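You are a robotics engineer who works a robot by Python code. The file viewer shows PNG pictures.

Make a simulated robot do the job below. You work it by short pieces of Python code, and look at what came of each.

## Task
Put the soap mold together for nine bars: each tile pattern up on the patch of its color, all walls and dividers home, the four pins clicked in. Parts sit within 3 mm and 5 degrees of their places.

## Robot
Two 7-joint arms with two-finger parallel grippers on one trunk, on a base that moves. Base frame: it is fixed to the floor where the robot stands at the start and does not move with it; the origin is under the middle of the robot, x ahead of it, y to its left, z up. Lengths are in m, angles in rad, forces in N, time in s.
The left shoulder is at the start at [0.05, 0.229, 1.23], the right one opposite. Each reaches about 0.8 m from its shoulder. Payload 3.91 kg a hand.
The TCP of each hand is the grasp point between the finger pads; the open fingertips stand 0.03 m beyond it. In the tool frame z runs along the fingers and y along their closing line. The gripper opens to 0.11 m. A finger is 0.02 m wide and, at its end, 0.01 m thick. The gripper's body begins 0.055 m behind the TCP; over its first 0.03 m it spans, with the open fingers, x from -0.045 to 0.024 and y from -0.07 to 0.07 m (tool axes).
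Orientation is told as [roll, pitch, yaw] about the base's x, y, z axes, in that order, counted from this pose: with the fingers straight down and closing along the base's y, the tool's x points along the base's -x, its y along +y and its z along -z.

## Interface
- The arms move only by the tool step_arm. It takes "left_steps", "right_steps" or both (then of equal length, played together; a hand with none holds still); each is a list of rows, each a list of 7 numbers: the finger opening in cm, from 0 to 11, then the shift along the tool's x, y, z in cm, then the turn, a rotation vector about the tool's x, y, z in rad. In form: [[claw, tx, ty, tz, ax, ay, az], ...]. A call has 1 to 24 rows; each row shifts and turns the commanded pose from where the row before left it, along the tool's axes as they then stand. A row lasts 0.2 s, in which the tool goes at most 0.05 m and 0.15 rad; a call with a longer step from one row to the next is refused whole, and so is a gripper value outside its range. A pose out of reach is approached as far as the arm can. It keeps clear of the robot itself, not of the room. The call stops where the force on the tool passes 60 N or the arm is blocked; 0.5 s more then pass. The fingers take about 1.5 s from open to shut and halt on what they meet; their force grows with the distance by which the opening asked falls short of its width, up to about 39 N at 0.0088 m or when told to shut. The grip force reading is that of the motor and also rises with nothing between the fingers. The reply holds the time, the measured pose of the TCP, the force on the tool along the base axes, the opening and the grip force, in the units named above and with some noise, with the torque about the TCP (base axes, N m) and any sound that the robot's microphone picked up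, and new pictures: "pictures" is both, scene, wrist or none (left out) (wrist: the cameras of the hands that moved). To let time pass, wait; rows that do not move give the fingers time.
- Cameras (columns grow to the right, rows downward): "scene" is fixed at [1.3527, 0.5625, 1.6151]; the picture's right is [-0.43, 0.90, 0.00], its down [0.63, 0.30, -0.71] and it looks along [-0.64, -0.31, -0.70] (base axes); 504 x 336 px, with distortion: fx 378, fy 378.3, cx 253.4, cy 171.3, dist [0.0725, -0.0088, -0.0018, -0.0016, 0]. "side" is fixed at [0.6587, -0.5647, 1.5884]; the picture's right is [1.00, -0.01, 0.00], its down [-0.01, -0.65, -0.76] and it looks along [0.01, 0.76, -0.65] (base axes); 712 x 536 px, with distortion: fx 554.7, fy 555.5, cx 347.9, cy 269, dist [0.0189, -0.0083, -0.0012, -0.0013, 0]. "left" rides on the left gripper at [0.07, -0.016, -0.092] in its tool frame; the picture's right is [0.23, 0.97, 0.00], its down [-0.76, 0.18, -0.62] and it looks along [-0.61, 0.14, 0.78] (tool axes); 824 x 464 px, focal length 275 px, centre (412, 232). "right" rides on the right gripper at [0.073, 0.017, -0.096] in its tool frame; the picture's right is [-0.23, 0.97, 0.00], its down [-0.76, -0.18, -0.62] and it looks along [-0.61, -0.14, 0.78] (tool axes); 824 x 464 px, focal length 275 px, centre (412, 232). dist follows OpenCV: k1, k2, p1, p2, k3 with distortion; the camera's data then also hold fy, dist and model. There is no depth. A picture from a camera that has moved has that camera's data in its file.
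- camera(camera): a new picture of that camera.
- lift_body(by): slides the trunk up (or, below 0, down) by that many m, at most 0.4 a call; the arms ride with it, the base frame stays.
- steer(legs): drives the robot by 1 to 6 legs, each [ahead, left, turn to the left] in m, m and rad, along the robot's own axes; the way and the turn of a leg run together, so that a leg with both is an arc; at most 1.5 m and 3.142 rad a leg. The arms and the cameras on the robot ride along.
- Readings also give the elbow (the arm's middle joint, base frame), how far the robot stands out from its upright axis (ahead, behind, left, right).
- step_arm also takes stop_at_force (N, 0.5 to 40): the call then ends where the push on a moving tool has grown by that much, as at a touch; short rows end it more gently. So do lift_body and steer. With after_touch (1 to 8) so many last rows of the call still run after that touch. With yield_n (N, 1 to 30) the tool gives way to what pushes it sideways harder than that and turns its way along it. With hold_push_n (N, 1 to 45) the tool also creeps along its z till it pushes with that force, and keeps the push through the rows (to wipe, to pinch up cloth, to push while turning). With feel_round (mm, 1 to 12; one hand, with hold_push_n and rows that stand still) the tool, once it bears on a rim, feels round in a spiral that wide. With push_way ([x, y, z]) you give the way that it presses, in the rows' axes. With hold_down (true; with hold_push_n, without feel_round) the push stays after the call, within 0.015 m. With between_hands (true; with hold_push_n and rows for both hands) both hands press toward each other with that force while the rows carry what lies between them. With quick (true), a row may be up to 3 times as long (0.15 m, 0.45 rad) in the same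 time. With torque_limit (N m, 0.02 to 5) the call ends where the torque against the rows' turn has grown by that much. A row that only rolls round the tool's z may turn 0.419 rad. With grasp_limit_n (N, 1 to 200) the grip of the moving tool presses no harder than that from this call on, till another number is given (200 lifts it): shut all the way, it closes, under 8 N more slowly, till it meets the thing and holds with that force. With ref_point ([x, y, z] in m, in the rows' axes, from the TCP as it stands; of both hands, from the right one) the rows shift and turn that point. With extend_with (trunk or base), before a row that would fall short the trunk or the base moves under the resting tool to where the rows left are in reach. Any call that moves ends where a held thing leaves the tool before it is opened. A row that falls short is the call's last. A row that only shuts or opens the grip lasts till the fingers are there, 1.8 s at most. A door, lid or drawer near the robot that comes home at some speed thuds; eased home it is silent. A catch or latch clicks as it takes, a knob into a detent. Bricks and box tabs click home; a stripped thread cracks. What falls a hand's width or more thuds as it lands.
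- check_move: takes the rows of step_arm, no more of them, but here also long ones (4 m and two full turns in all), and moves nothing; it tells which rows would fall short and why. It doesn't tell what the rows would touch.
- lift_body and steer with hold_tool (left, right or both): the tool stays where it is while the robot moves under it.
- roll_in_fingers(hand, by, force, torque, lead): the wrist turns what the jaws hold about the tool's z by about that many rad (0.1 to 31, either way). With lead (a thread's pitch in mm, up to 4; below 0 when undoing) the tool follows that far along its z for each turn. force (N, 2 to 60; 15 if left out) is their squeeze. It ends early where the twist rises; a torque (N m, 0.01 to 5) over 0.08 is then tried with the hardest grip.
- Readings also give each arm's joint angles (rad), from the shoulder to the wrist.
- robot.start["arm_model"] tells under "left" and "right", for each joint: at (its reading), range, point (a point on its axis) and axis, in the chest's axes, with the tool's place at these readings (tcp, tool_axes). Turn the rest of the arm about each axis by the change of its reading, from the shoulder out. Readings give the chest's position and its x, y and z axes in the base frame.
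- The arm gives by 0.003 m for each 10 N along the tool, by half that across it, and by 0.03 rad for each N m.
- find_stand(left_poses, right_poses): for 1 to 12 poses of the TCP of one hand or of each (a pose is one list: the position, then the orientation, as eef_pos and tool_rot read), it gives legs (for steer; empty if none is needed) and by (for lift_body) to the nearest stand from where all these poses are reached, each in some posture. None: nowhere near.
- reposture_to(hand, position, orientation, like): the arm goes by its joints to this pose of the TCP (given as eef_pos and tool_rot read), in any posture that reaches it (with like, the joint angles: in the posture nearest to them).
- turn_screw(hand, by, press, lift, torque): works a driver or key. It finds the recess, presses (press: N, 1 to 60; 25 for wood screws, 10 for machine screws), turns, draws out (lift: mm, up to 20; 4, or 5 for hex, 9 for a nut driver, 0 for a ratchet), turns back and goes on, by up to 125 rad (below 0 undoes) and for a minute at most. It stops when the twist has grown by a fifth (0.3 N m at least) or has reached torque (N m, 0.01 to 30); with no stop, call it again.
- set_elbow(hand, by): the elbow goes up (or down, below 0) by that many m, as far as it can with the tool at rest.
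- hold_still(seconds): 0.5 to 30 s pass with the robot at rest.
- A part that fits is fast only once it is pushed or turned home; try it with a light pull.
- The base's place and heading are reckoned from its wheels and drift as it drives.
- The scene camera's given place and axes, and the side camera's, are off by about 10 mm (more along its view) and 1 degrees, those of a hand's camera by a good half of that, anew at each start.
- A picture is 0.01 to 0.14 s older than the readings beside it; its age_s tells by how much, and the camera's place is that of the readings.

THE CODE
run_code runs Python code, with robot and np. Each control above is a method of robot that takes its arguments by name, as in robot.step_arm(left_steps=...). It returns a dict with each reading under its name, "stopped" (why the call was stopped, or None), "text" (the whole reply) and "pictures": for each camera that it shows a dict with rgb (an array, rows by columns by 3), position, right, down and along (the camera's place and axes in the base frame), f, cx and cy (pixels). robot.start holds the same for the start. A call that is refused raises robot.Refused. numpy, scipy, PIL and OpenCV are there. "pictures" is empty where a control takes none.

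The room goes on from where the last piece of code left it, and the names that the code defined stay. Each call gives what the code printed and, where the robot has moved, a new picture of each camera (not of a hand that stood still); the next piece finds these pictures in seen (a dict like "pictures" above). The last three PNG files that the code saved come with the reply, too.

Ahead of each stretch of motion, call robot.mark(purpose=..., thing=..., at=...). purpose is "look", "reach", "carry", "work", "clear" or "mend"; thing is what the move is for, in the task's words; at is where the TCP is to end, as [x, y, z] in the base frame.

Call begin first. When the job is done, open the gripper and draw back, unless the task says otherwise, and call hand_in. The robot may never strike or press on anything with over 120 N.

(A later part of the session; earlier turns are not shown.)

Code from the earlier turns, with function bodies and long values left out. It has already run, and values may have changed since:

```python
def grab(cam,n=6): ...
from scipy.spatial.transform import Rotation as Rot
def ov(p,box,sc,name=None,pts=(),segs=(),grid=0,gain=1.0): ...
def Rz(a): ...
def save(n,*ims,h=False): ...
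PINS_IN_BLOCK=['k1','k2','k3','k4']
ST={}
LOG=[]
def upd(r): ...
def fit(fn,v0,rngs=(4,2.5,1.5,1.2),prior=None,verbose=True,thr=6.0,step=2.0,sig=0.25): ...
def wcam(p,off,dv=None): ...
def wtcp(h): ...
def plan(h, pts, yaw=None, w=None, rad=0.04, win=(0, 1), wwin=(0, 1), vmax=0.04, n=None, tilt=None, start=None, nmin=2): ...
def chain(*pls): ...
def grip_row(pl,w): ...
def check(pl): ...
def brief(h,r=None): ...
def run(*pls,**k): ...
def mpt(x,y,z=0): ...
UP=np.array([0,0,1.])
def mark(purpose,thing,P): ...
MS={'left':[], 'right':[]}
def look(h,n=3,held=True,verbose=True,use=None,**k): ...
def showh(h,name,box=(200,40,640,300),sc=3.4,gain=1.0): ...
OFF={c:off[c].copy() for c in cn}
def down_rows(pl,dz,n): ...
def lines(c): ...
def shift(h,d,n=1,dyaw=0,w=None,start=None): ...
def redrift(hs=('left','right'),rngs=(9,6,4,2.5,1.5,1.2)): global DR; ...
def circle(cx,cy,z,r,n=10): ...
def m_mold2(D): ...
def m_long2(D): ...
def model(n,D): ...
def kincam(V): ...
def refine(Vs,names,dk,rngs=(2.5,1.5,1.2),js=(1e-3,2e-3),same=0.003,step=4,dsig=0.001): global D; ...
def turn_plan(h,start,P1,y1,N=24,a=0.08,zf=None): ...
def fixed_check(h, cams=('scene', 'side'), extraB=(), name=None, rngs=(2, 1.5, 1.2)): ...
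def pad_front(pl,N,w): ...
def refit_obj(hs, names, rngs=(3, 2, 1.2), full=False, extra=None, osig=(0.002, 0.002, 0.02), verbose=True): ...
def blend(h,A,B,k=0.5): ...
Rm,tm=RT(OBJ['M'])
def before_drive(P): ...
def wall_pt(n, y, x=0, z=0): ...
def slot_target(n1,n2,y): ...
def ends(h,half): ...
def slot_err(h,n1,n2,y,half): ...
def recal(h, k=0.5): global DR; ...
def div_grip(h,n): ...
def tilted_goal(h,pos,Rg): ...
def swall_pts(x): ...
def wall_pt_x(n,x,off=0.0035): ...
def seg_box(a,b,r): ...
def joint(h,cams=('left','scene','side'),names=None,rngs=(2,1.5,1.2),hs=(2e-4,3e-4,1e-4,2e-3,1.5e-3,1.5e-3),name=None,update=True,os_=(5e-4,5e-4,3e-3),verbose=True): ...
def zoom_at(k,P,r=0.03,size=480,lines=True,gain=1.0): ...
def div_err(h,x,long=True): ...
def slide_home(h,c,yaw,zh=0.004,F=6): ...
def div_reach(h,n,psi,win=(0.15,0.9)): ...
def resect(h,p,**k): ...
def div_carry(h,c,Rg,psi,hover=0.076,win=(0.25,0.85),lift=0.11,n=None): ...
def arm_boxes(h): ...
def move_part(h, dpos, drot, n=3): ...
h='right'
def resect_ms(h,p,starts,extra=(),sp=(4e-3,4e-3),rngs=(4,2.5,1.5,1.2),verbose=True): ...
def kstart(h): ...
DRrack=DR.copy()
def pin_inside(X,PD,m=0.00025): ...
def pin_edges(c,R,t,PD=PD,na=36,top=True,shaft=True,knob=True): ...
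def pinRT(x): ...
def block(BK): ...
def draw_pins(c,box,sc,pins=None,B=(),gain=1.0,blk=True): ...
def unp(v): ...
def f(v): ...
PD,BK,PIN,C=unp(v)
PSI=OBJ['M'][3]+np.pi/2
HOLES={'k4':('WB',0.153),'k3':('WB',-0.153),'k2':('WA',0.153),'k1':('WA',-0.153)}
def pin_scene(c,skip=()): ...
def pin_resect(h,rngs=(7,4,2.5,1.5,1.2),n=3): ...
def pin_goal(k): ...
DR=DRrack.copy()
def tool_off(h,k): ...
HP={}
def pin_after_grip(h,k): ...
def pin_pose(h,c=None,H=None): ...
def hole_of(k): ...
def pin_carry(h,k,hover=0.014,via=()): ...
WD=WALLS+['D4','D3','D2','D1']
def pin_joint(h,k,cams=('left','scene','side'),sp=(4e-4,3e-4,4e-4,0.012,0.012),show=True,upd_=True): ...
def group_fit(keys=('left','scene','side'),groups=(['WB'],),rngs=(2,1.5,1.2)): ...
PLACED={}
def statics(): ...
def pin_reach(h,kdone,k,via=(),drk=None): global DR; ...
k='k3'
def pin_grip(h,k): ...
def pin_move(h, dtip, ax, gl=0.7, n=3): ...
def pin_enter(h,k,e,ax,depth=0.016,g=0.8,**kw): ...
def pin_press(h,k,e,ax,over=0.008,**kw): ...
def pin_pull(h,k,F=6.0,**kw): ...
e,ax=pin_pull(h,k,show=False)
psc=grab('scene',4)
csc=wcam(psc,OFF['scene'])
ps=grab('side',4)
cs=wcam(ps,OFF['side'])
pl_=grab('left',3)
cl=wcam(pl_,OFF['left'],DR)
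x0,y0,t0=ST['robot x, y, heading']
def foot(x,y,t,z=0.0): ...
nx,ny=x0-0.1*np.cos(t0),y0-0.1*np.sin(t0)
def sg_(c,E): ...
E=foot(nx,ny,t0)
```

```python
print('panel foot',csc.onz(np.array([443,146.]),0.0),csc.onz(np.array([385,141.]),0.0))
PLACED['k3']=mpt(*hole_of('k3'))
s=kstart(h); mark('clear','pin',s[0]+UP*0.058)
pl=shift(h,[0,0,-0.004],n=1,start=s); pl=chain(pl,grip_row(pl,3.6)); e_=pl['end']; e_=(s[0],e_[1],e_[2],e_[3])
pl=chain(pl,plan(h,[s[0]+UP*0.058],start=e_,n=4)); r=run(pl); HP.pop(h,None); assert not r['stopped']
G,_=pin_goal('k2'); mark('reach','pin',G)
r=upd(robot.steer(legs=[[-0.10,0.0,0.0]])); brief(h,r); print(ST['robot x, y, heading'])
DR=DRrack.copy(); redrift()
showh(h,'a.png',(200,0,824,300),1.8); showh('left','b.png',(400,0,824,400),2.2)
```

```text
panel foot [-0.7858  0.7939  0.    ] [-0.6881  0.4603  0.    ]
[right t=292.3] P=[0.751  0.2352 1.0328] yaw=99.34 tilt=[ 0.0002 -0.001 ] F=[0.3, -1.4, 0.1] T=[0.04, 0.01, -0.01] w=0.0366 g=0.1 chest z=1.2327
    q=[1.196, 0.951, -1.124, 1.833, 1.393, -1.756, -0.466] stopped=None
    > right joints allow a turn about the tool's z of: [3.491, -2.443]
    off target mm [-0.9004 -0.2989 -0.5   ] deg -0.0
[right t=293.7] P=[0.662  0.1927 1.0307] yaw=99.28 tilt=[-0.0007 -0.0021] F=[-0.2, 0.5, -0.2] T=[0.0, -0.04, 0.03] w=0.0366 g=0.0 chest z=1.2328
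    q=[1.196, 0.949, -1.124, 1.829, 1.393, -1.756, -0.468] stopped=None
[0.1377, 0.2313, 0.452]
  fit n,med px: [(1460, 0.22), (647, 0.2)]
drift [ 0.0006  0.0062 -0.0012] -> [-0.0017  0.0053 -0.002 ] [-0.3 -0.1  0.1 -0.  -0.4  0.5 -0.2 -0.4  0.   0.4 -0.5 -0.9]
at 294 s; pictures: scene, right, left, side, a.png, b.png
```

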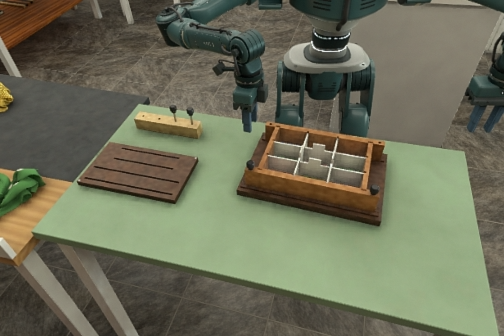

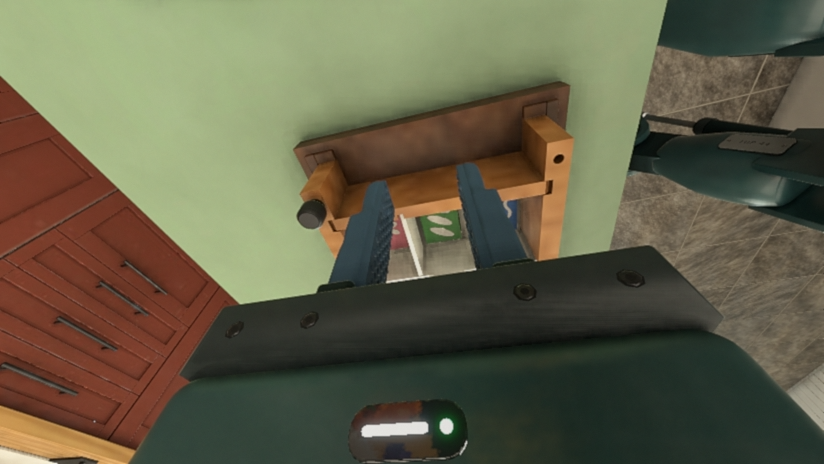

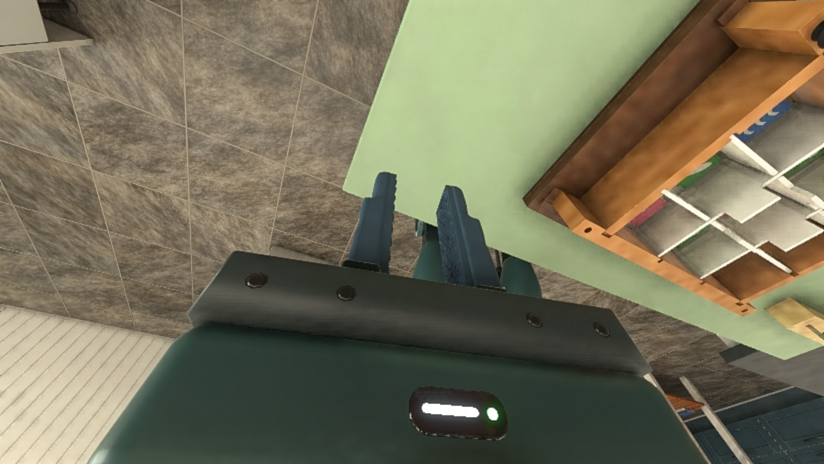

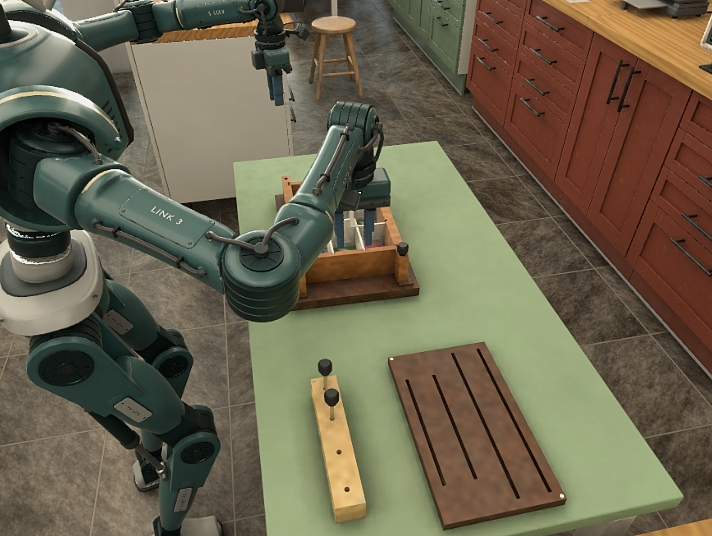

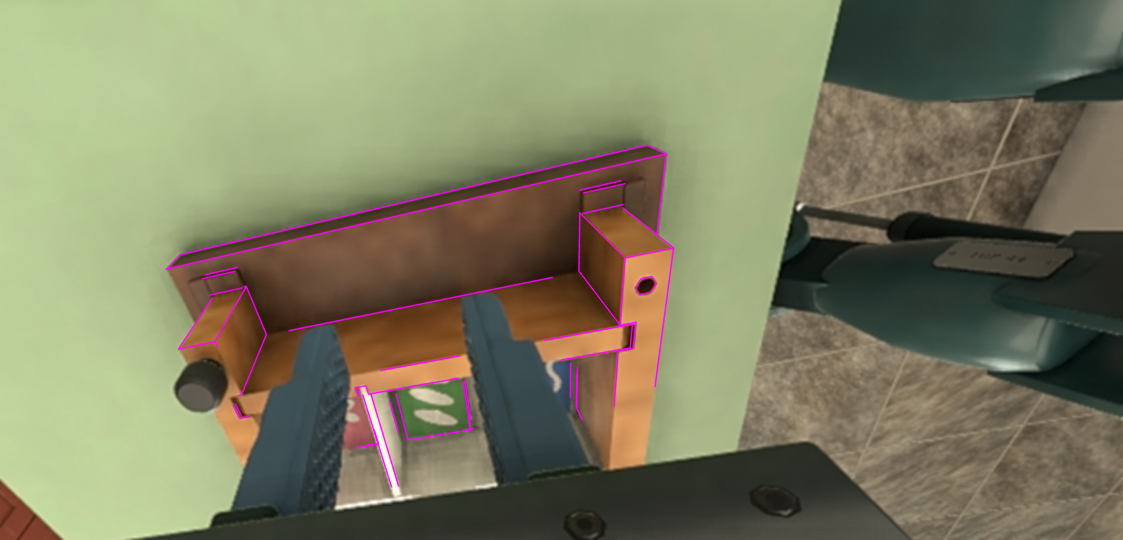

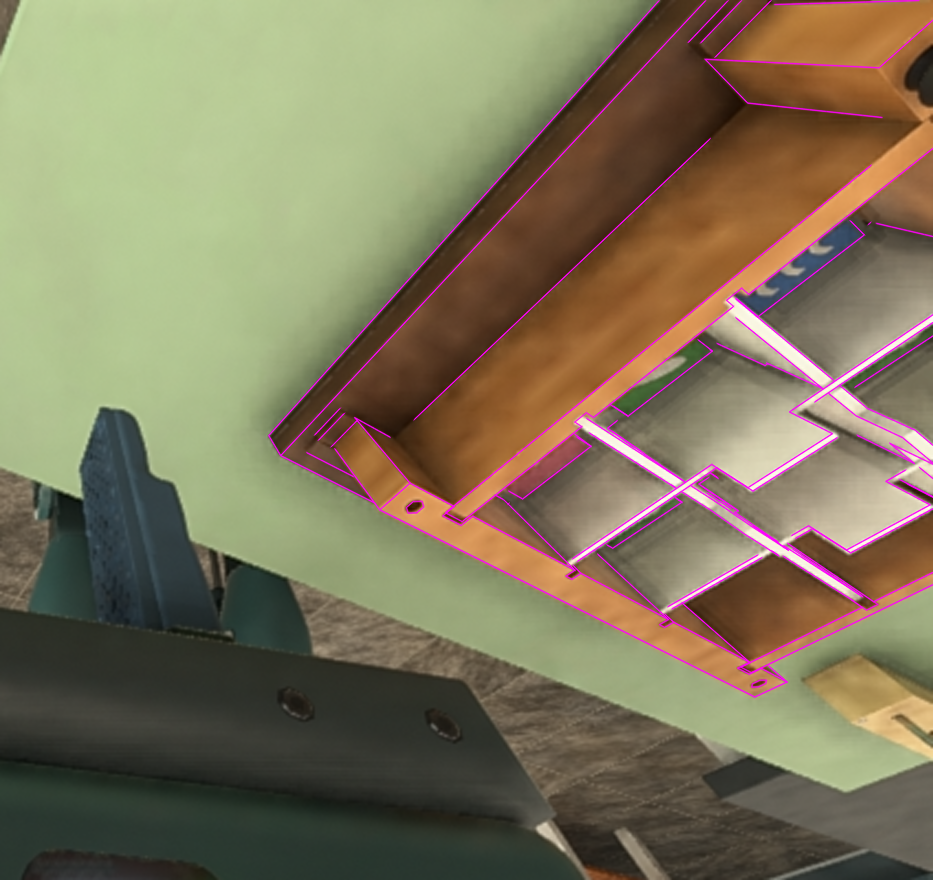

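```python
def placed_fit(keys=None,ks=None):
    F=joint.F; keys=keys or list(F); out={}
    for k_ in ks or PLACED:
        P0=mpt(*hole_of(k_)); Bs={n:[b for b in F[n][2] if np.linalg.norm(b[1]-PLACED[k_])>1e-6] for n in keys}
        def f(v): return [(F[n][0],pin_edges(F[n][0],np.eye(3),P0+Rm@v,PD=PD,top=n in MS,shaft=False),Bs[n]) for n in keys]
        v=fit(f,np.zeros(3),rngs=(2.5,1.5,1.2),prior=lambda v:v/np.array([7e-4,7e-4,3e-3]),step=3,sig=0.35,verbose=False); out[k_]=v
        print('  ',k_,HOLES[k_],'off the hole, collar over wall mm',(v*1e3).round(2),'sd',(fit.sd*1e3).round(2),fit.st)
    return out
joint(h,names=WD); placed_fit()
DRrack=DR.copy(); k='k2'; G,tl=pin_goal(k); s=kstart(h)
pr=plan(h,[np.r_[G[:2],s[0][2]],G+UP*0.038],yaw=PSI,tilt=tl,start=s,win=(0.2,0.9),rad=0.02,vmax=0.045)
c1=check(pr); print(len(pr['rows']),c1); assert c1.startswith('every')
mark('reach','pin',G); r=run(pr); assert not r['stopped']
c=pin_resect(h); save('a.png',draw_pins(c,(280,0,570,300),3,pins=[PIN[k] for k in PINS_IN_BLOCK])); tool_off(h,k)
```

```text
fit n,med px: [(995, 0.18), (2259, 0.18), (1104, 0.18), (427, 0.19)]
   WA [-96.29  -0.23] 0.6; WB [96.01 -0.04] -0.1; S1 [  -0.49 -130.43] 0.0; S2 [ -0.42 130.53] -0.2; D4 [29.06 -0.3 ] 3.9; D3 [-30.21  -0.47] 3.9; D2 [-1.73 41.31] 4.9; D1 [ -0.67 -42.9 ] 0.0
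   k4 ('WB', 0.153) off the hole, collar over wall mm [-0.59 -0.13  0.19] sd [0.09 0.13 0.15] [None, (11, 0.07), (66, 0.26), None]
   k3 ('WB', -0.153) off the hole, collar over wall mm [-0.47  0.    0.4 ] sd [0.08 0.08 0.12] [(88, 0.15), None, (67, 0.16), (68, 0.1)]
10 every row is in reach
[right t=296.7] P=[ 0.6245 -0.092   1.0061] yaw=99.24 tilt=[-0.011  -0.0008] F=[-0.6, -0.5, 0.4] T=[0.03, -0.03, 0.0] w=0.0366 g=0.1 chest z=1.2286
    q=[0.96, 1.815, -1.185, 1.951, 1.614, -1.33, -1.122] stopped=None
    > right joints allow a turn about the tool's z of: [4.014, -1.745]
    off target mm [-1.2402 -0.7466 -0.5967] deg 0.23
  fit n,med px: [(342, 0.16)]
   seen-read mm [ 1.52 -1.34  0.25] mrad [4.1 0.3 0.9]
   knob in tool mm [-2.03  0.1  56.64]
at 297 s; pictures: scene, right, side, a.png
```

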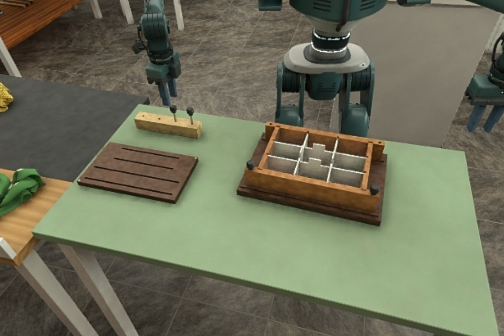

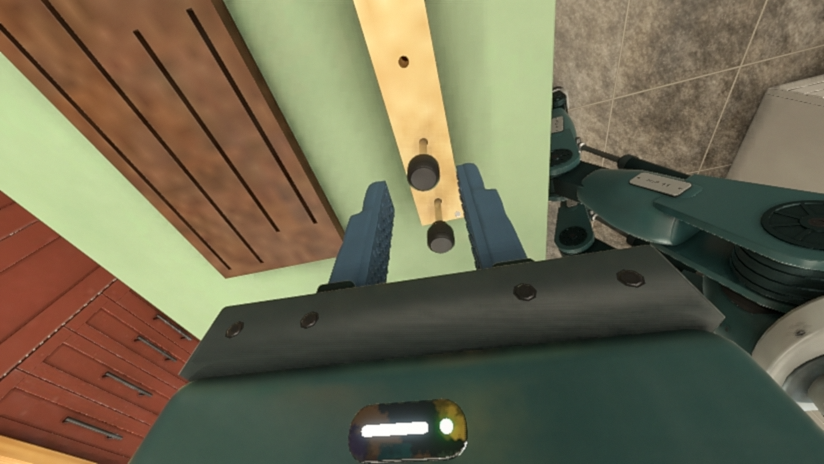

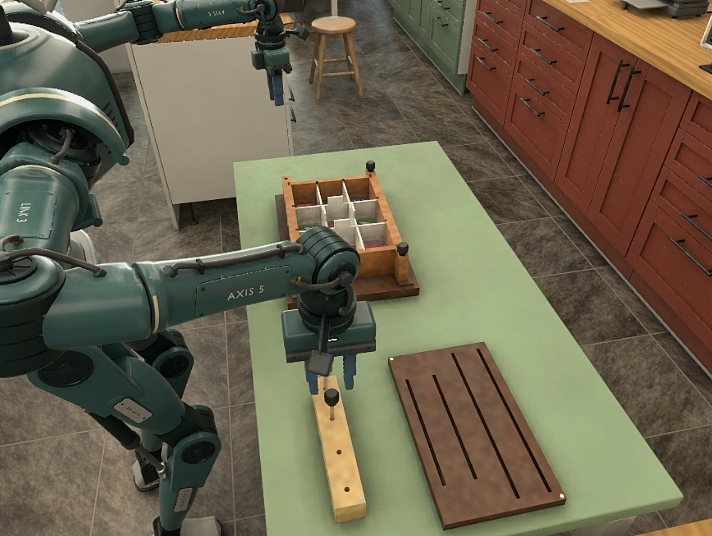

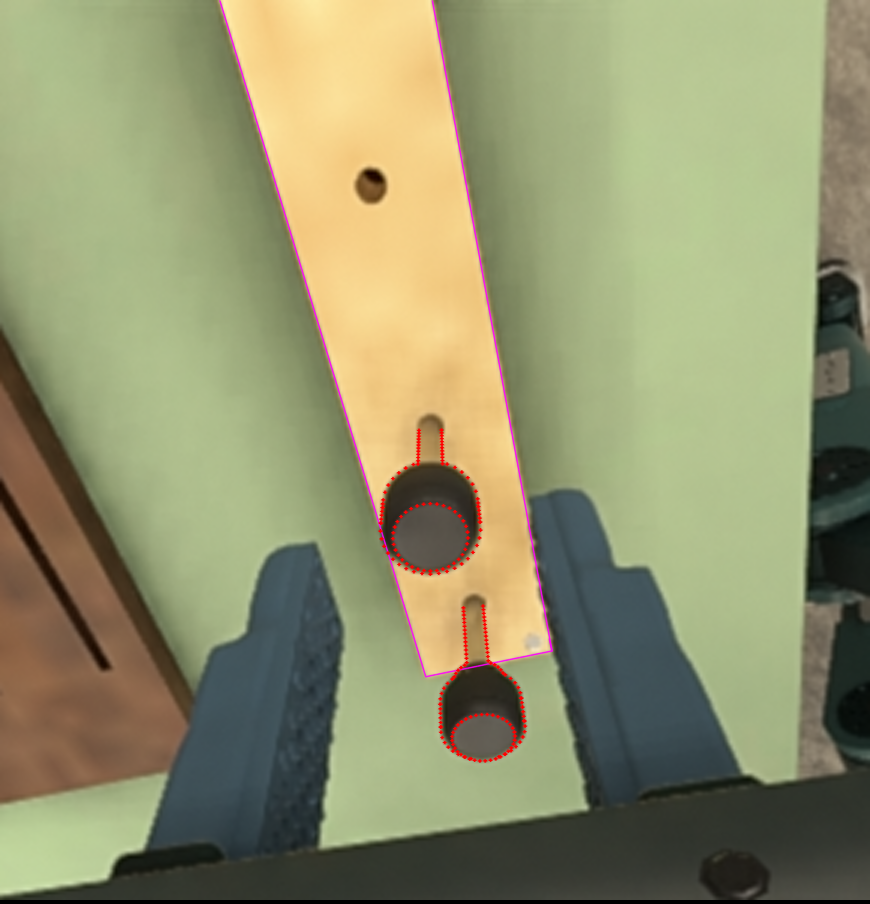

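```python
pin_grip(h,k)
```

```text
[right t=298.0] P=[ 0.6273 -0.0903  0.9675] yaw=98.78 tilt=[-0.0188 -0.0029] F=[0.5, -0.4, -0.5] T=[-0.02, 0.01, 0.02] w=0.0366 g=0.1 chest z=1.2286
    q=[0.908, 1.77, -1.246, 1.934, 1.553, -1.23, -1.086] stopped=None
    > right joints allow a turn about the tool's z of: [4.014, -1.92]
    off target mm [ 0.9919  0.8504 -1.1967] deg -0.23
  fit n,med px: [(324, 0.1)]
   seen-read mm [ 0.32 -0.01  0.93] mrad [ 2.8 -1.3  0.3]
   knob in tool mm [ 0.63  1.95 18.74]
[right t=298.9] P=[ 0.6273 -0.0905  0.9695] yaw=98.78 tilt=[-0.0188 -0.0029] F=[-0.3, 0.2, -0.7] T=[0.01, 0.01, -0.01] w=0.0194 g=39.2 chest z=1.2286
    q=[0.908, 1.775, -1.246, 1.937, 1.555, -1.23, -1.086] stopped=None
    > right joints allow a turn about the tool's z of: [4.014, -1.92]
    off target mm [0.6227 0.3429 0.8833] deg -0.02
  fit n,med px: [(282, 0.08)]
   in tool mm [ 0.31  0.78 33.12] axis [  -1.1  -19.9 -999.8] moved [ 0.5  0.2 -6.3 -0.3]
at 299 s; pictures: scene, right, side, a.png
```

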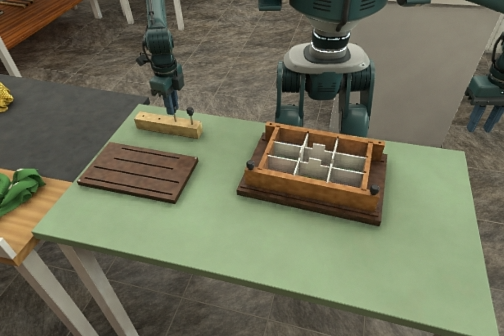

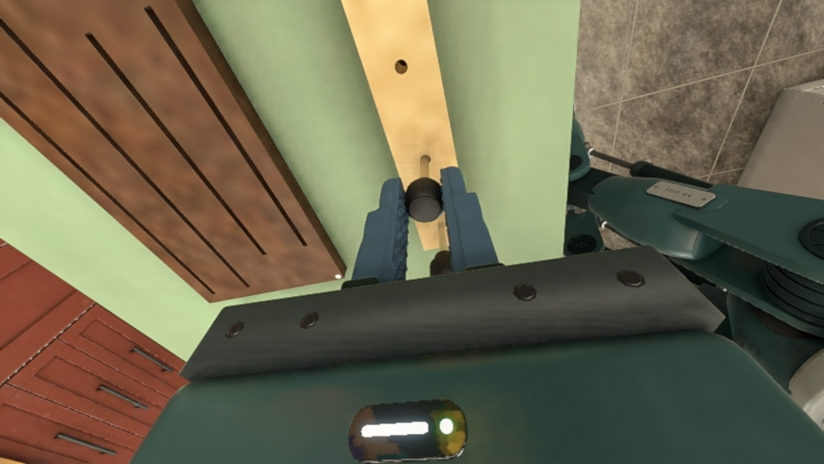

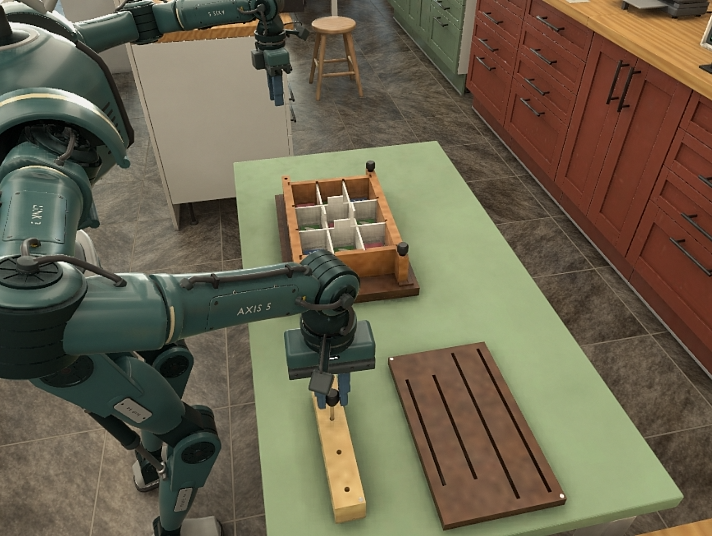

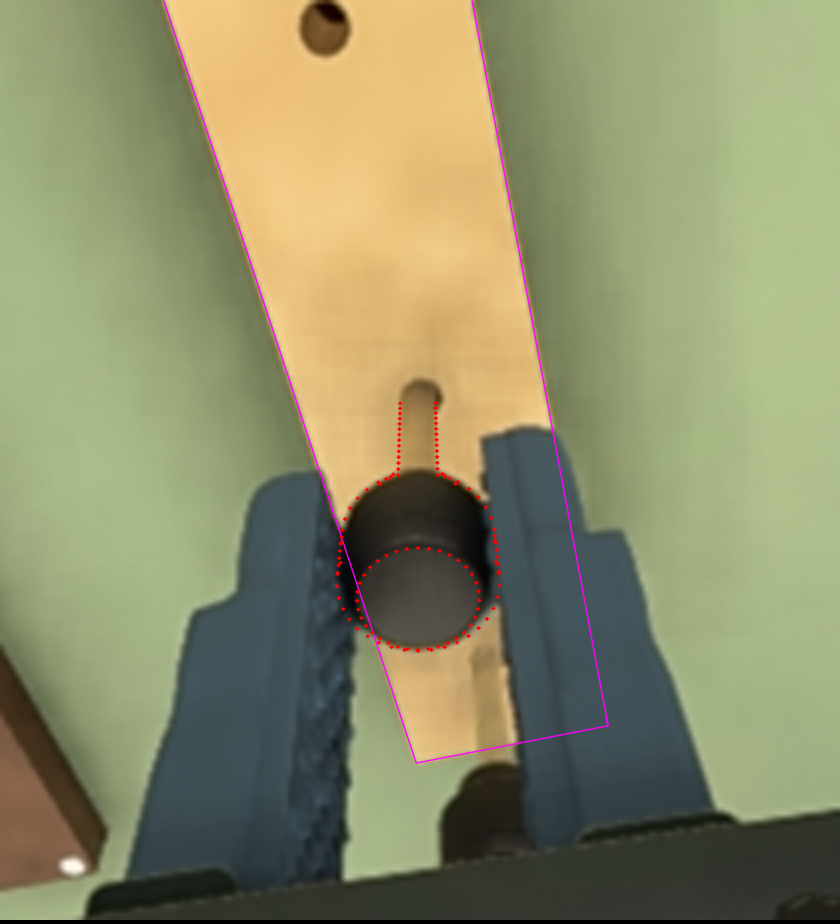

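```python
def relax(h):
    R,t=HP[h]; kn=t+R@[0,0,0.0135]; a=R[:,2].copy(); b=a.copy(); b[1]=-0.003; b/=np.linalg.norm(b); R=Rot.from_rotvec(np.cross(a,b)).as_matrix()@R; HP[h]=(R,kn-R@[0,0,0.0135])
relax(h); pin_carry(h,k,hover=0.013)
look(h); e,ax=pin_joint(h,k)
```

```text
tilt [ 0.0016 -0.0028  0.    ]
23 every row is in reach
[right t=300.1] P=[ 0.6269 -0.0912  0.9921] yaw=98.78 tilt=[-0.0188 -0.0029] F=[0.6, -0.6, -0.1] T=[-0.02, 0.03, 0.0] w=0.0194 g=39.0 chest z=1.2286
    q=[0.927, 1.798, -1.203, 1.95, 1.585, -1.286, -1.096] stopped=None
    > right joints allow a turn about the tool's z of: [4.014, -1.92]
    off target mm [ 0.1407 -0.7391  2.7864] deg 0.03
[right t=305.1] P=[0.5146 0.507  1.0593] yaw=99.01 tilt=[ 0.0006 -0.004 ] F=[0.0, -1.1, -0.2] T=[-0.01, -0.02, 0.0] w=0.0194 g=38.5 chest z=1.2351
    q=[1.489, -0.019, -1.412, 1.302, 1.442, -1.703, 0.026] stopped=None
    > right joints allow a turn about the tool's z of: [2.967, -2.967]
    off target mm [ 0.7962  0.7533 -1.8845] deg -0.0
  fit n,med px: [(2014, 0.24)]
   right seen-read TCP mm [-1.25 -0.65  1.01] rot mrad [ 1.3 -4.2  0.4] cam off [ 1.3  0.  -0.1 -0.  -1.8 -1.2]
  fit n,med px: [(134, 0.22), (101, 0.16), (54, 0.19), (20, 0.14)]
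   in-hand change [ -0.4  -0.2   0.7 -17.5  10.1] sd [0.05 0.04 0.06 0.9  2.13]  in tool [ 0.07  0.62 33.87]
   tip-hole mm [-1.17 -0.54 11.47]  axis at the rim [-1.3  -0.68] lean mrad [11.9 12.4]  collar over wall 84.96  hole [-96.61 153.25  59.9 ]
at 305 s; pictures: scene, right, side, a.png
```

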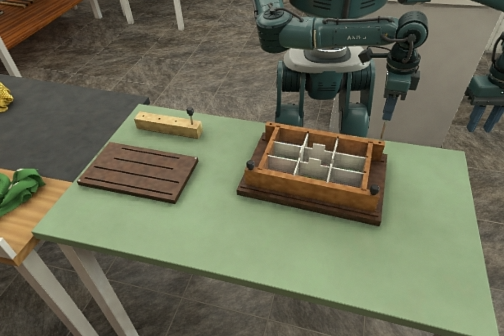

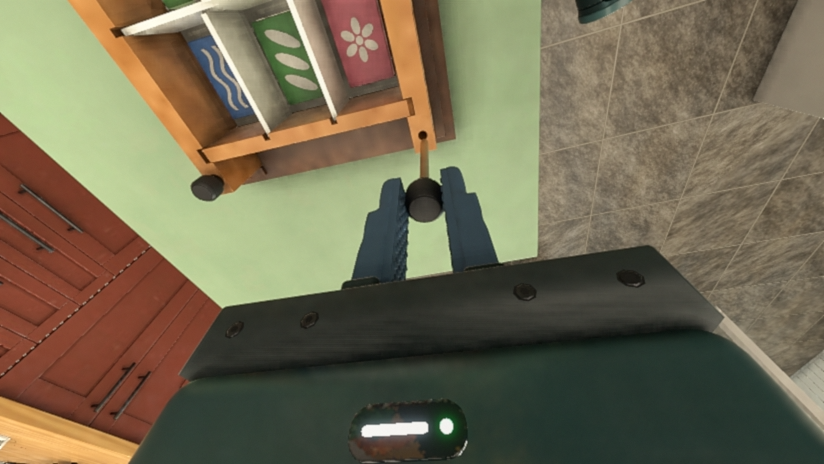

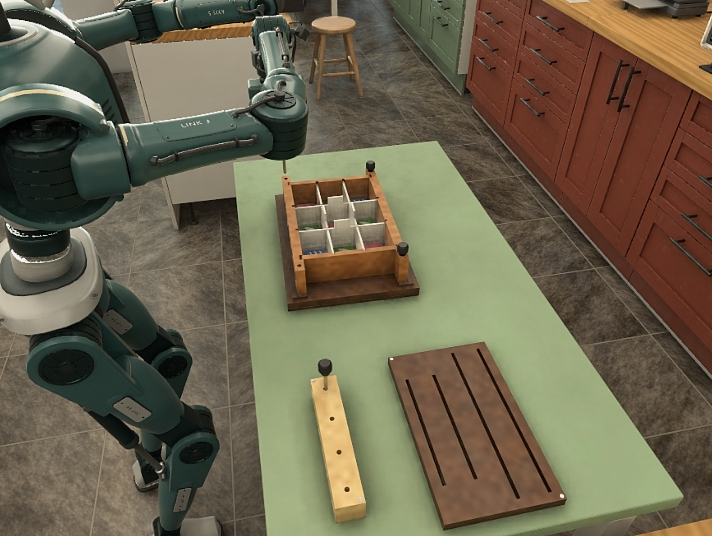

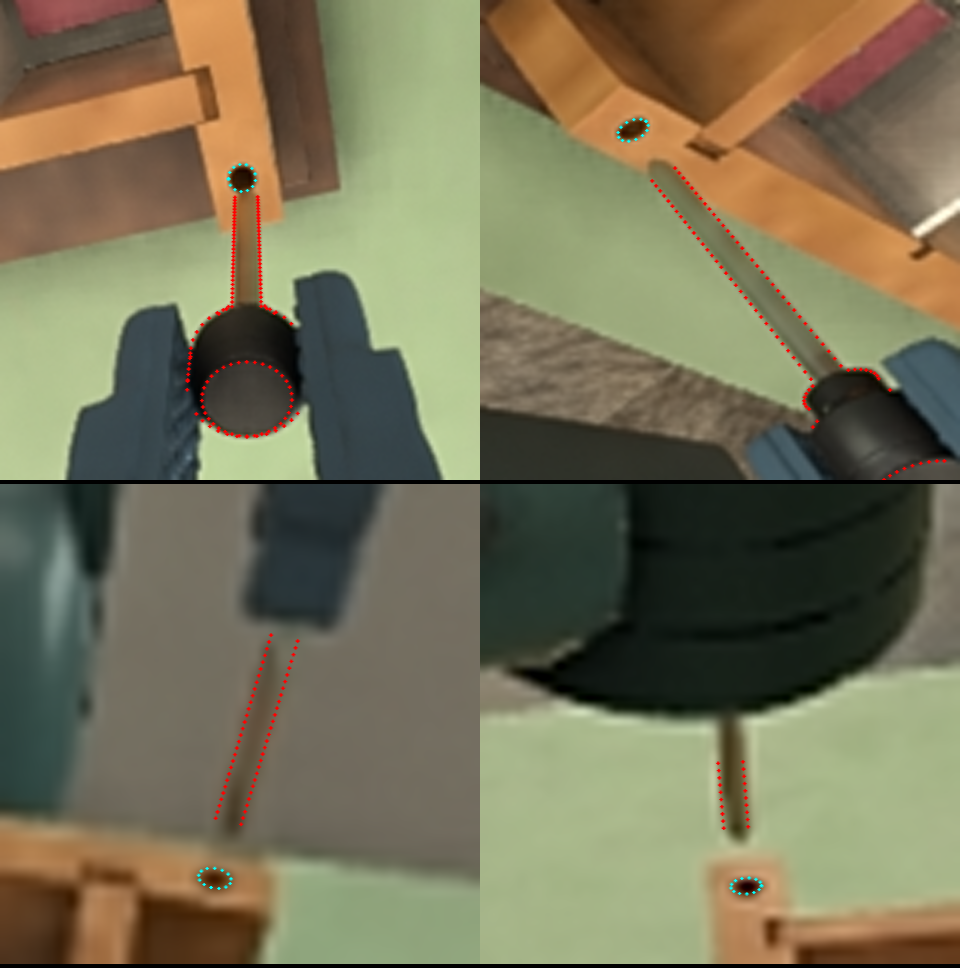

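```python
e,ax=pin_joint(h,k,show=False); recal(h,0.6)
e,ax=pin_enter(h,k,e,ax)
```

```text
fit n,med px: [(134, 0.23), (101, 0.15), (54, 0.2), (20, 0.15)]
   in-hand change [-0.  -0.  -0.  -0.5  1.1] sd [0.04 0.04 0.05 0.91 2.15]  in tool [ 0.08  0.62 33.86]
   tip-hole mm [-1.2  -0.64 11.45]  axis at the rim [-1.34 -0.8 ] lean mrad [12.3 13.9]  collar over wall 84.93  hole [-96.61 153.3   59.9 ]
[right t=307.1] P=[0.5131 0.5053 1.0322] yaw=99.17 tilt=[ 0.0128 -0.0101] F=[0.4, -0.7, -0.1] T=[-0.01, -0.02, 0.03] w=0.0194 g=39.1 chest z=1.2331
    q=[1.459, -0.002, -1.459, 1.325, 1.424, -1.642, 0.033] stopped=None
    > right joints allow a turn about the tool's z of: [2.967, -2.967]
    off target mm [-0.0557 -1.0461 -0.726 ] deg 0.16
  fit n,med px: [(122, 0.25), (92, 0.17), (46, 0.16), (25, 0.14)]
   in-hand change [ 0.   0.1 -0.1  1.7 -3.8] sd [0.04 0.04 0.06 1.06 2.4 ]  in tool [ 0.06  0.65 33.73]
   tip-hole mm [ -0.71  -0.56 -16.19]  axis at the rim [-0.64 -0.58] lean mrad [ 4.4 -0.9]  collar over wall 57.31  hole [-96.72 153.19  59.9 ]
at 307 s; pictures: scene, right, side, a.png
```

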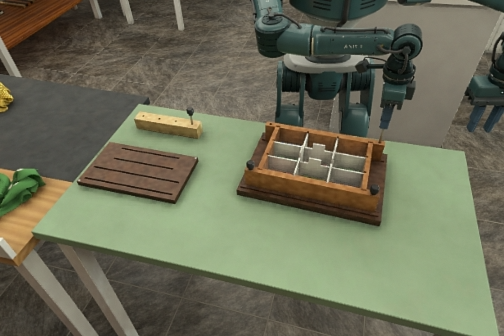

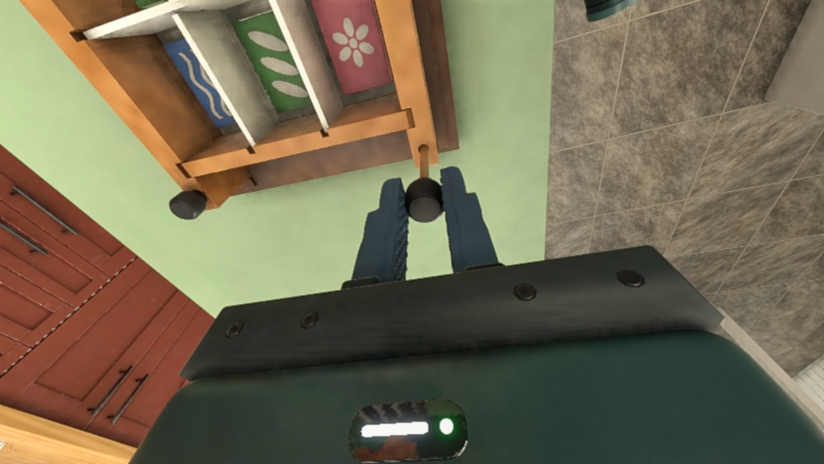

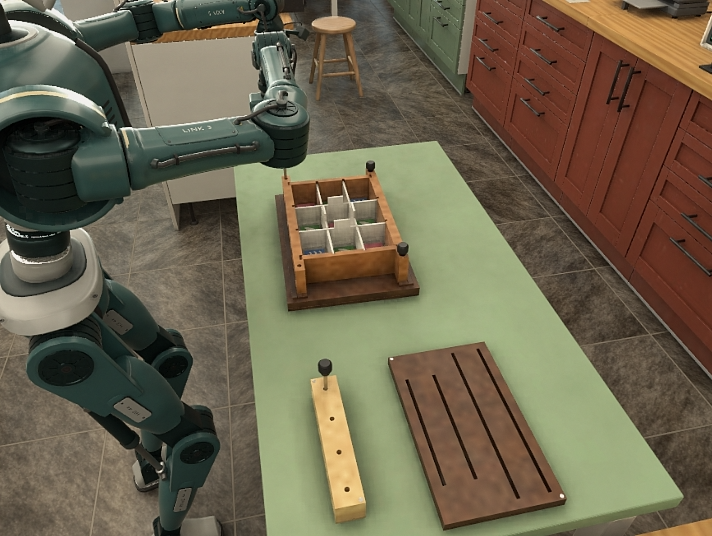

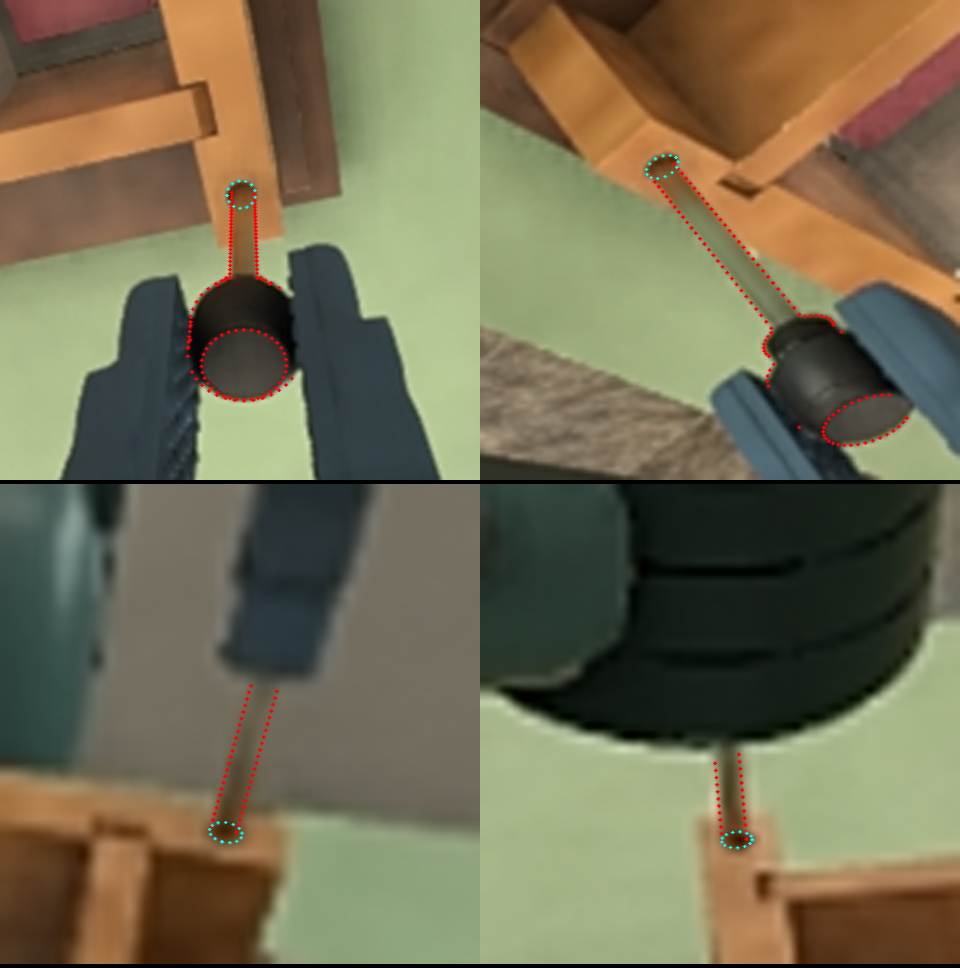

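```python
e,ax=pin_press(h,k,e+np.array([-0.0004,0,0]),ax,over=0.0085)
```

```text
[right t=310.6] P=[0.5144 0.5063 0.9757] yaw=99.06 tilt=[ 0.0119 -0.0113] F=[1.1, -4.7, 19.1] T=[-0.16, 0.03, 0.01] w=0.0194 g=38.6 chest z=1.2327
    q=[1.363, -0.014, -1.517, 1.283, 1.342, -1.557, 0.01] stopped=None
    > right joints allow a turn about the tool's z of: [3.316, -2.967]
    > heard: snap
    off target mm [1.0814 0.5438 8.904 ] deg 0.02
  fit n,med px: [(74, 0.24), (33, 0.16), None, None]
   in-hand change [ 0.3  0.2 -0.8  1.1  0.2] sd [0.05 0.04 0.07 3.4  3.4 ]  in tool [ 0.34  0.82 32.97]
   tip-hole mm [  0.17   0.9  -72.96]  axis at the rim [0.26 0.6 ] lean mrad [ 1.2 -4. ]  collar over wall 0.54  hole [-95.89 153.01  59.9 ]
at 311 s; pictures: scene, right, side, a.png
```

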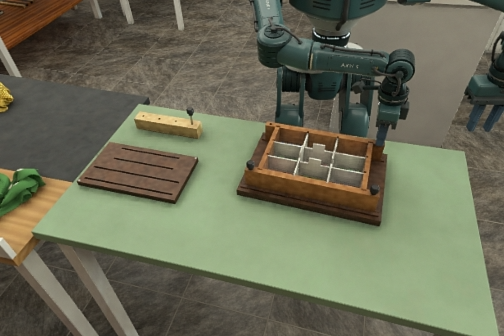

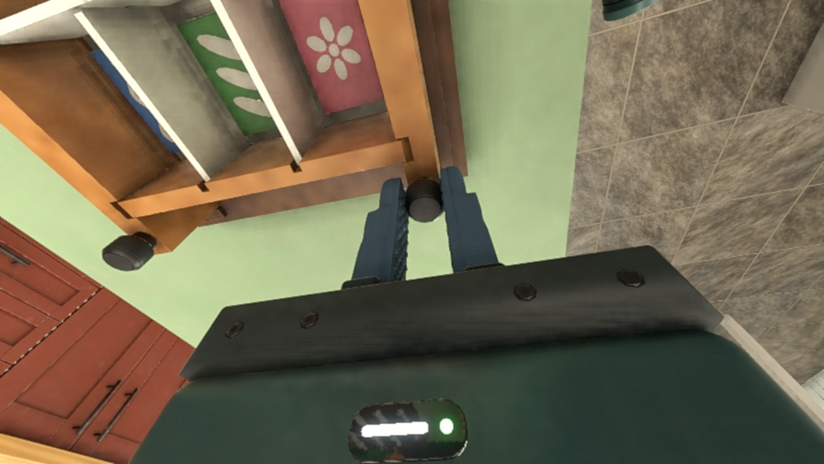

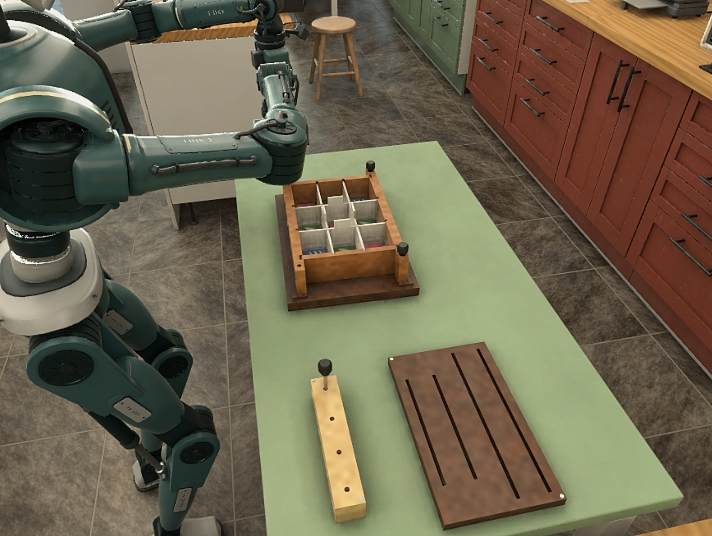

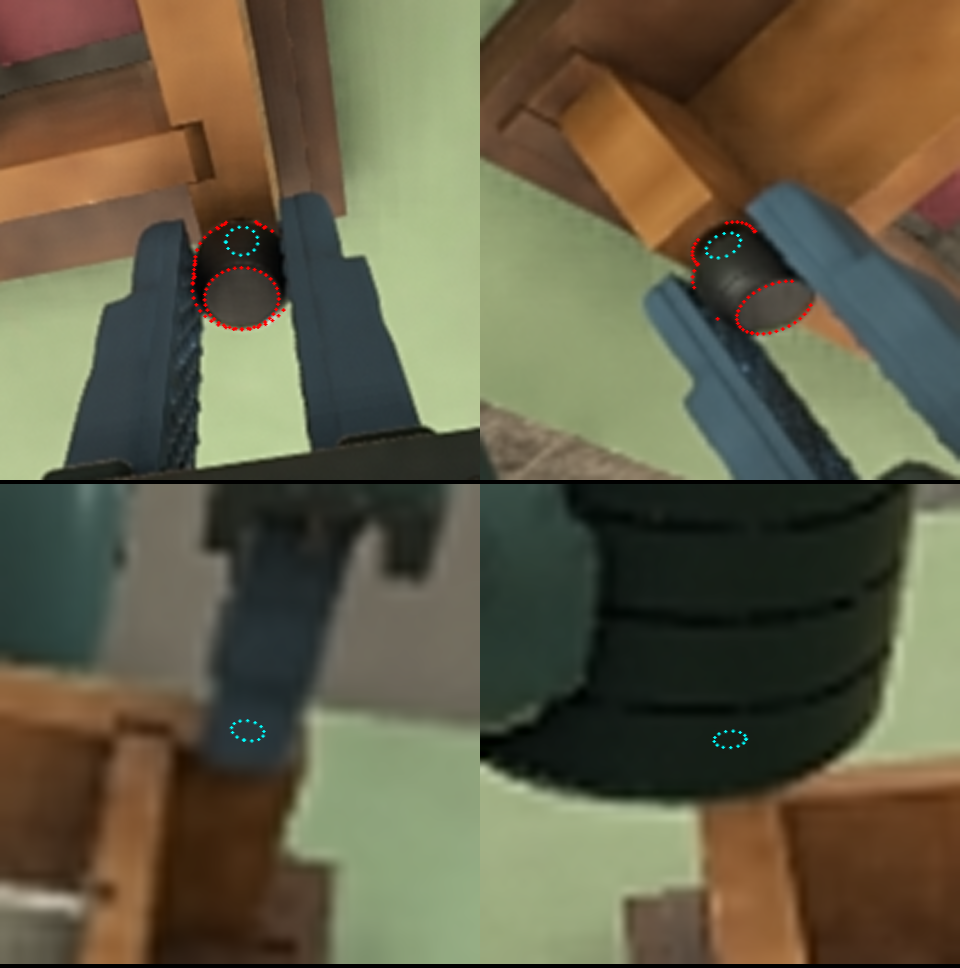

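```python
def pin_pull(h,k,F=5.5,c=0.00044,**kw):
    z0=wtcp(h)[0][2]; F0=ST[h+'_wrist_force'][2]
    pl=shift(h,[0,0,c*(F0+F)],n=5); pl=chain(pl,down_rows(pl,0.0,2))
    r=run(pl,stop_at_force=min(40,F0+F+3)); print('rose mm',round((wtcp(h)[0][2]-z0)*1e3,2)); look(h,verbose=False); return pin_joint(h,k,sp=(2e-4,1e-4,8e-4,0.004,0.004),**kw)
e,ax=pin_pull(h,k,show=False)
```

```text
[right t=312.2] P=[0.5148 0.506  0.9758] yaw=99.17 tilt=[ 0.0172 -0.0063] F=[-0.9, 3.0, -5.6] T=[0.17, 0.06, 0.01] w=0.0194 g=39.5 chest z=1.2328
    q=[1.361, -0.003, -1.511, 1.297, 1.344, -1.557, 0.014] stopped=None
    > left_mean force: [-0.46, -0.05, -0.04]
    > right_mean force: [-0.64, 2.03, -4.79]
    > right joints allow a turn about the tool's z of: [3.316, -2.967]
    off target mm [  0.5183  -0.7855 -10.1036] deg 0.13
rose mm 0.1
  fit n,med px: [(74, 0.25), (33, 0.21), None, None]
   in-hand change [-0.1  0.   0.2  0.9  0.2] sd [0.05 0.04 0.08 3.33 3.4 ]  in tool [ 0.29  0.83 33.14]
   tip-hole mm [ -0.13   1.05 -72.89]  axis at the rim [0.32 0.46] lean mrad [ 6.1 -8. ]  collar over wall 0.61  hole [-95.73 153.13  59.9 ]
at 312 s; pictures: scene, side
```

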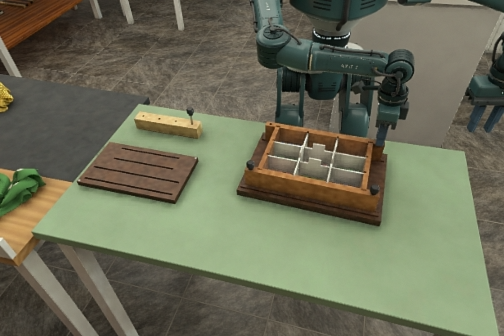

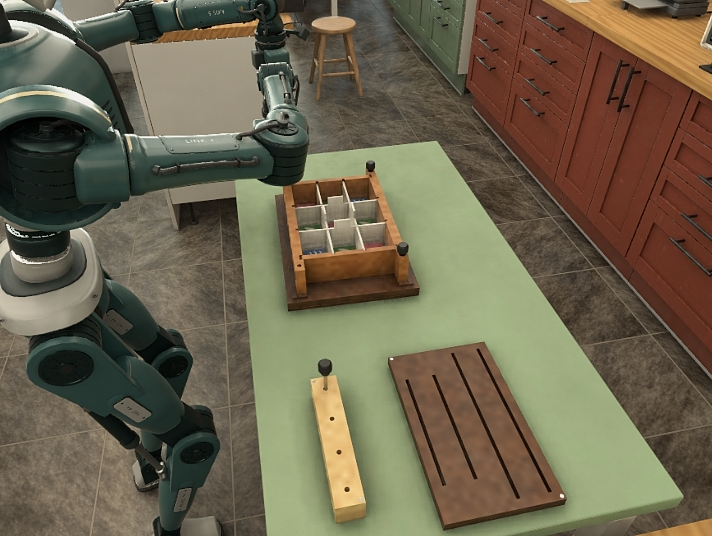

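```python
k='k1'; pin_reach(h,'k2',k,drk=DRrack+np.array([0.0012,-0.0003,0]))
```

```text
21 every row is in reach
[right t=317.7] P=[ 0.6113 -0.0366  1.0126] yaw=98.78 tilt=[-0.0251 -0.0079] F=[0.0, -0.6, 0.5] T=[-0.01, -0.02, 0.03] w=0.0365 g=0.0 chest z=1.2327
    q=[1.206, 1.723, -1.351, 2.089, 1.525, -1.431, -0.899] stopped=None
    > right joints allow a turn about the tool's z of: [3.84, -2.094]
    off target mm [-3.861   0.4452  5.9068] deg -0.22
  fit n,med px: [(334, 0.08)]
   seen-read mm [ 0.5  -0.4  -1.67] mrad [ 3.8 -5.2  0.1]
   knob in tool mm [-0.35 -2.69 61.27]
at 318 s; pictures: scene, right, side, a.png
```

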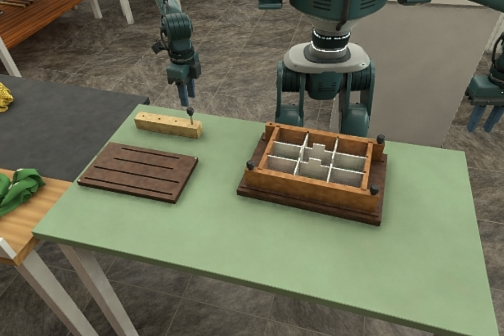

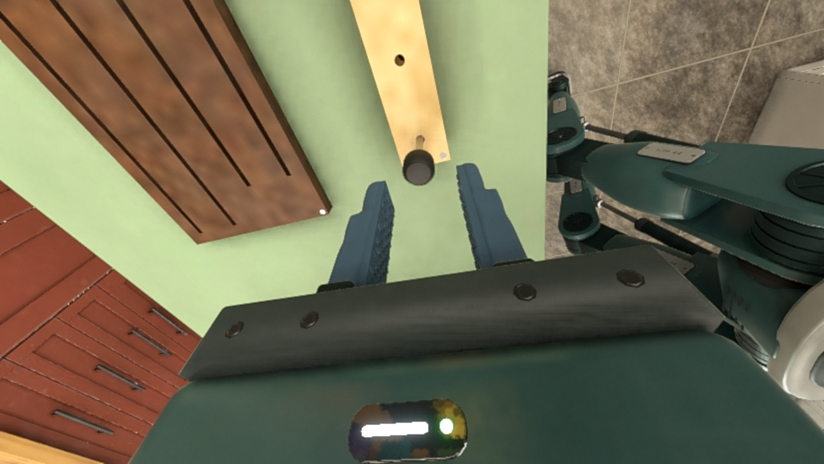

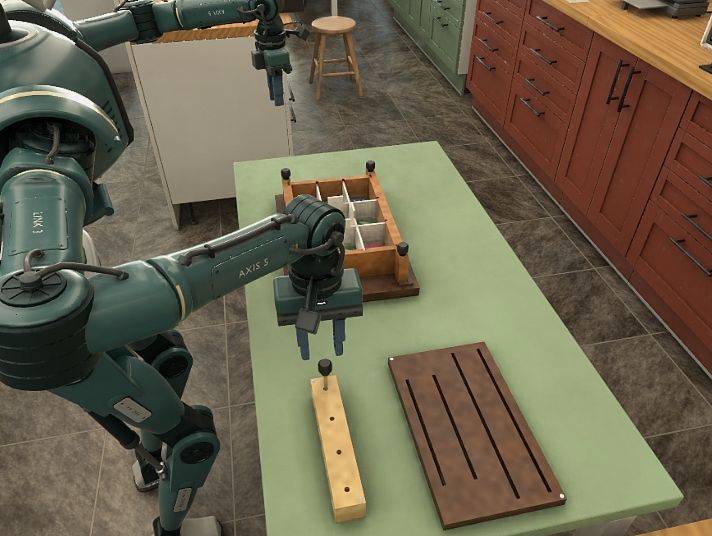

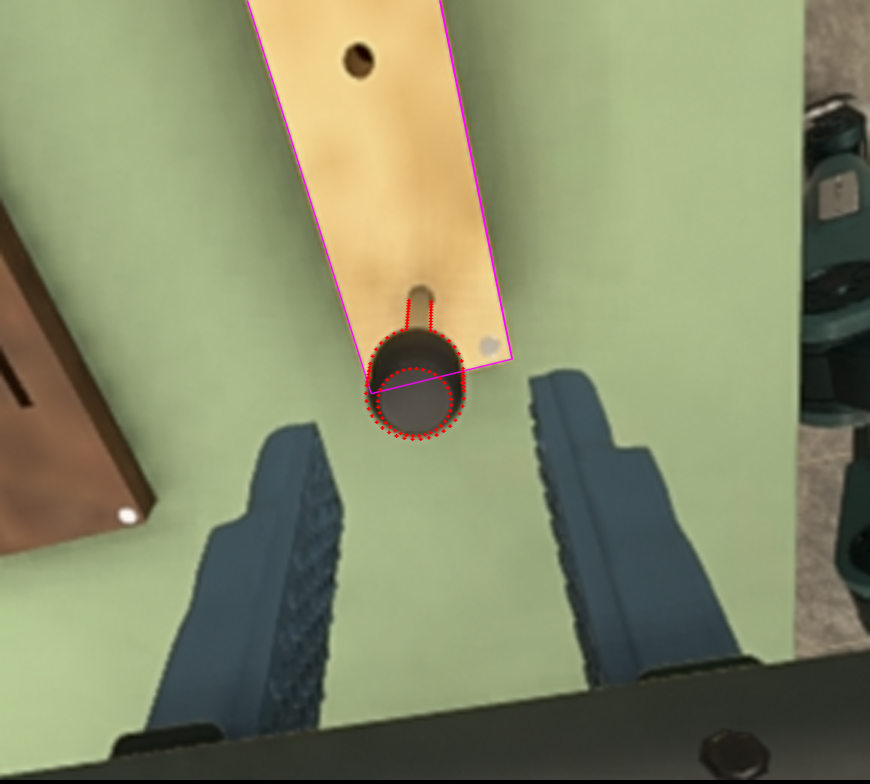

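```python
pin_grip(h,k)
```

```text
[right t=319.0] P=[ 0.6155 -0.0371  0.9724] yaw=98.83 tilt=[-0.0252 -0.0009] F=[0.4, -1.0, -0.7] T=[0.01, -0.01, 0.0] w=0.0365 g=0.0 chest z=1.2327
    q=[1.134, 1.681, -1.414, 2.046, 1.464, -1.323, -0.89] stopped=None
    > right joints allow a turn about the tool's z of: [3.84, -2.094]
    off target mm [-0.0786 -0.1132  3.7068] deg -0.18
  fit n,med px: [(310, 0.07)]
   seen-read mm [ 0.03 -0.16 -1.58] mrad [-0.2 -0.9 -0.6]
   knob in tool mm [-0.41  0.39 21.12]
[right t=320.3] P=[ 0.6158 -0.0352  0.9698] yaw=98.83 tilt=[-0.0252 -0.0009] F=[0.3, -0.6, -0.3] T=[-0.02, -0.02, 0.0] w=0.0193 g=39.2 chest z=1.2327
    q=[1.131, 1.679, -1.417, 2.047, 1.461, -1.316, -0.887] stopped=None
    > right joints allow a turn about the tool's z of: [3.84, -2.094]
    off target mm [0.2136 1.7921 0.4706] deg 0.04
  fit n,med px: [(302, 0.06)]
   in tool mm [ 0.76  0.61 32.6 ] axis [    5.5    -6.2 -1000. ] moved [ 0.1 -1.6  1.2 -8.8]
at 320 s; pictures: scene, right, side, a.png
```

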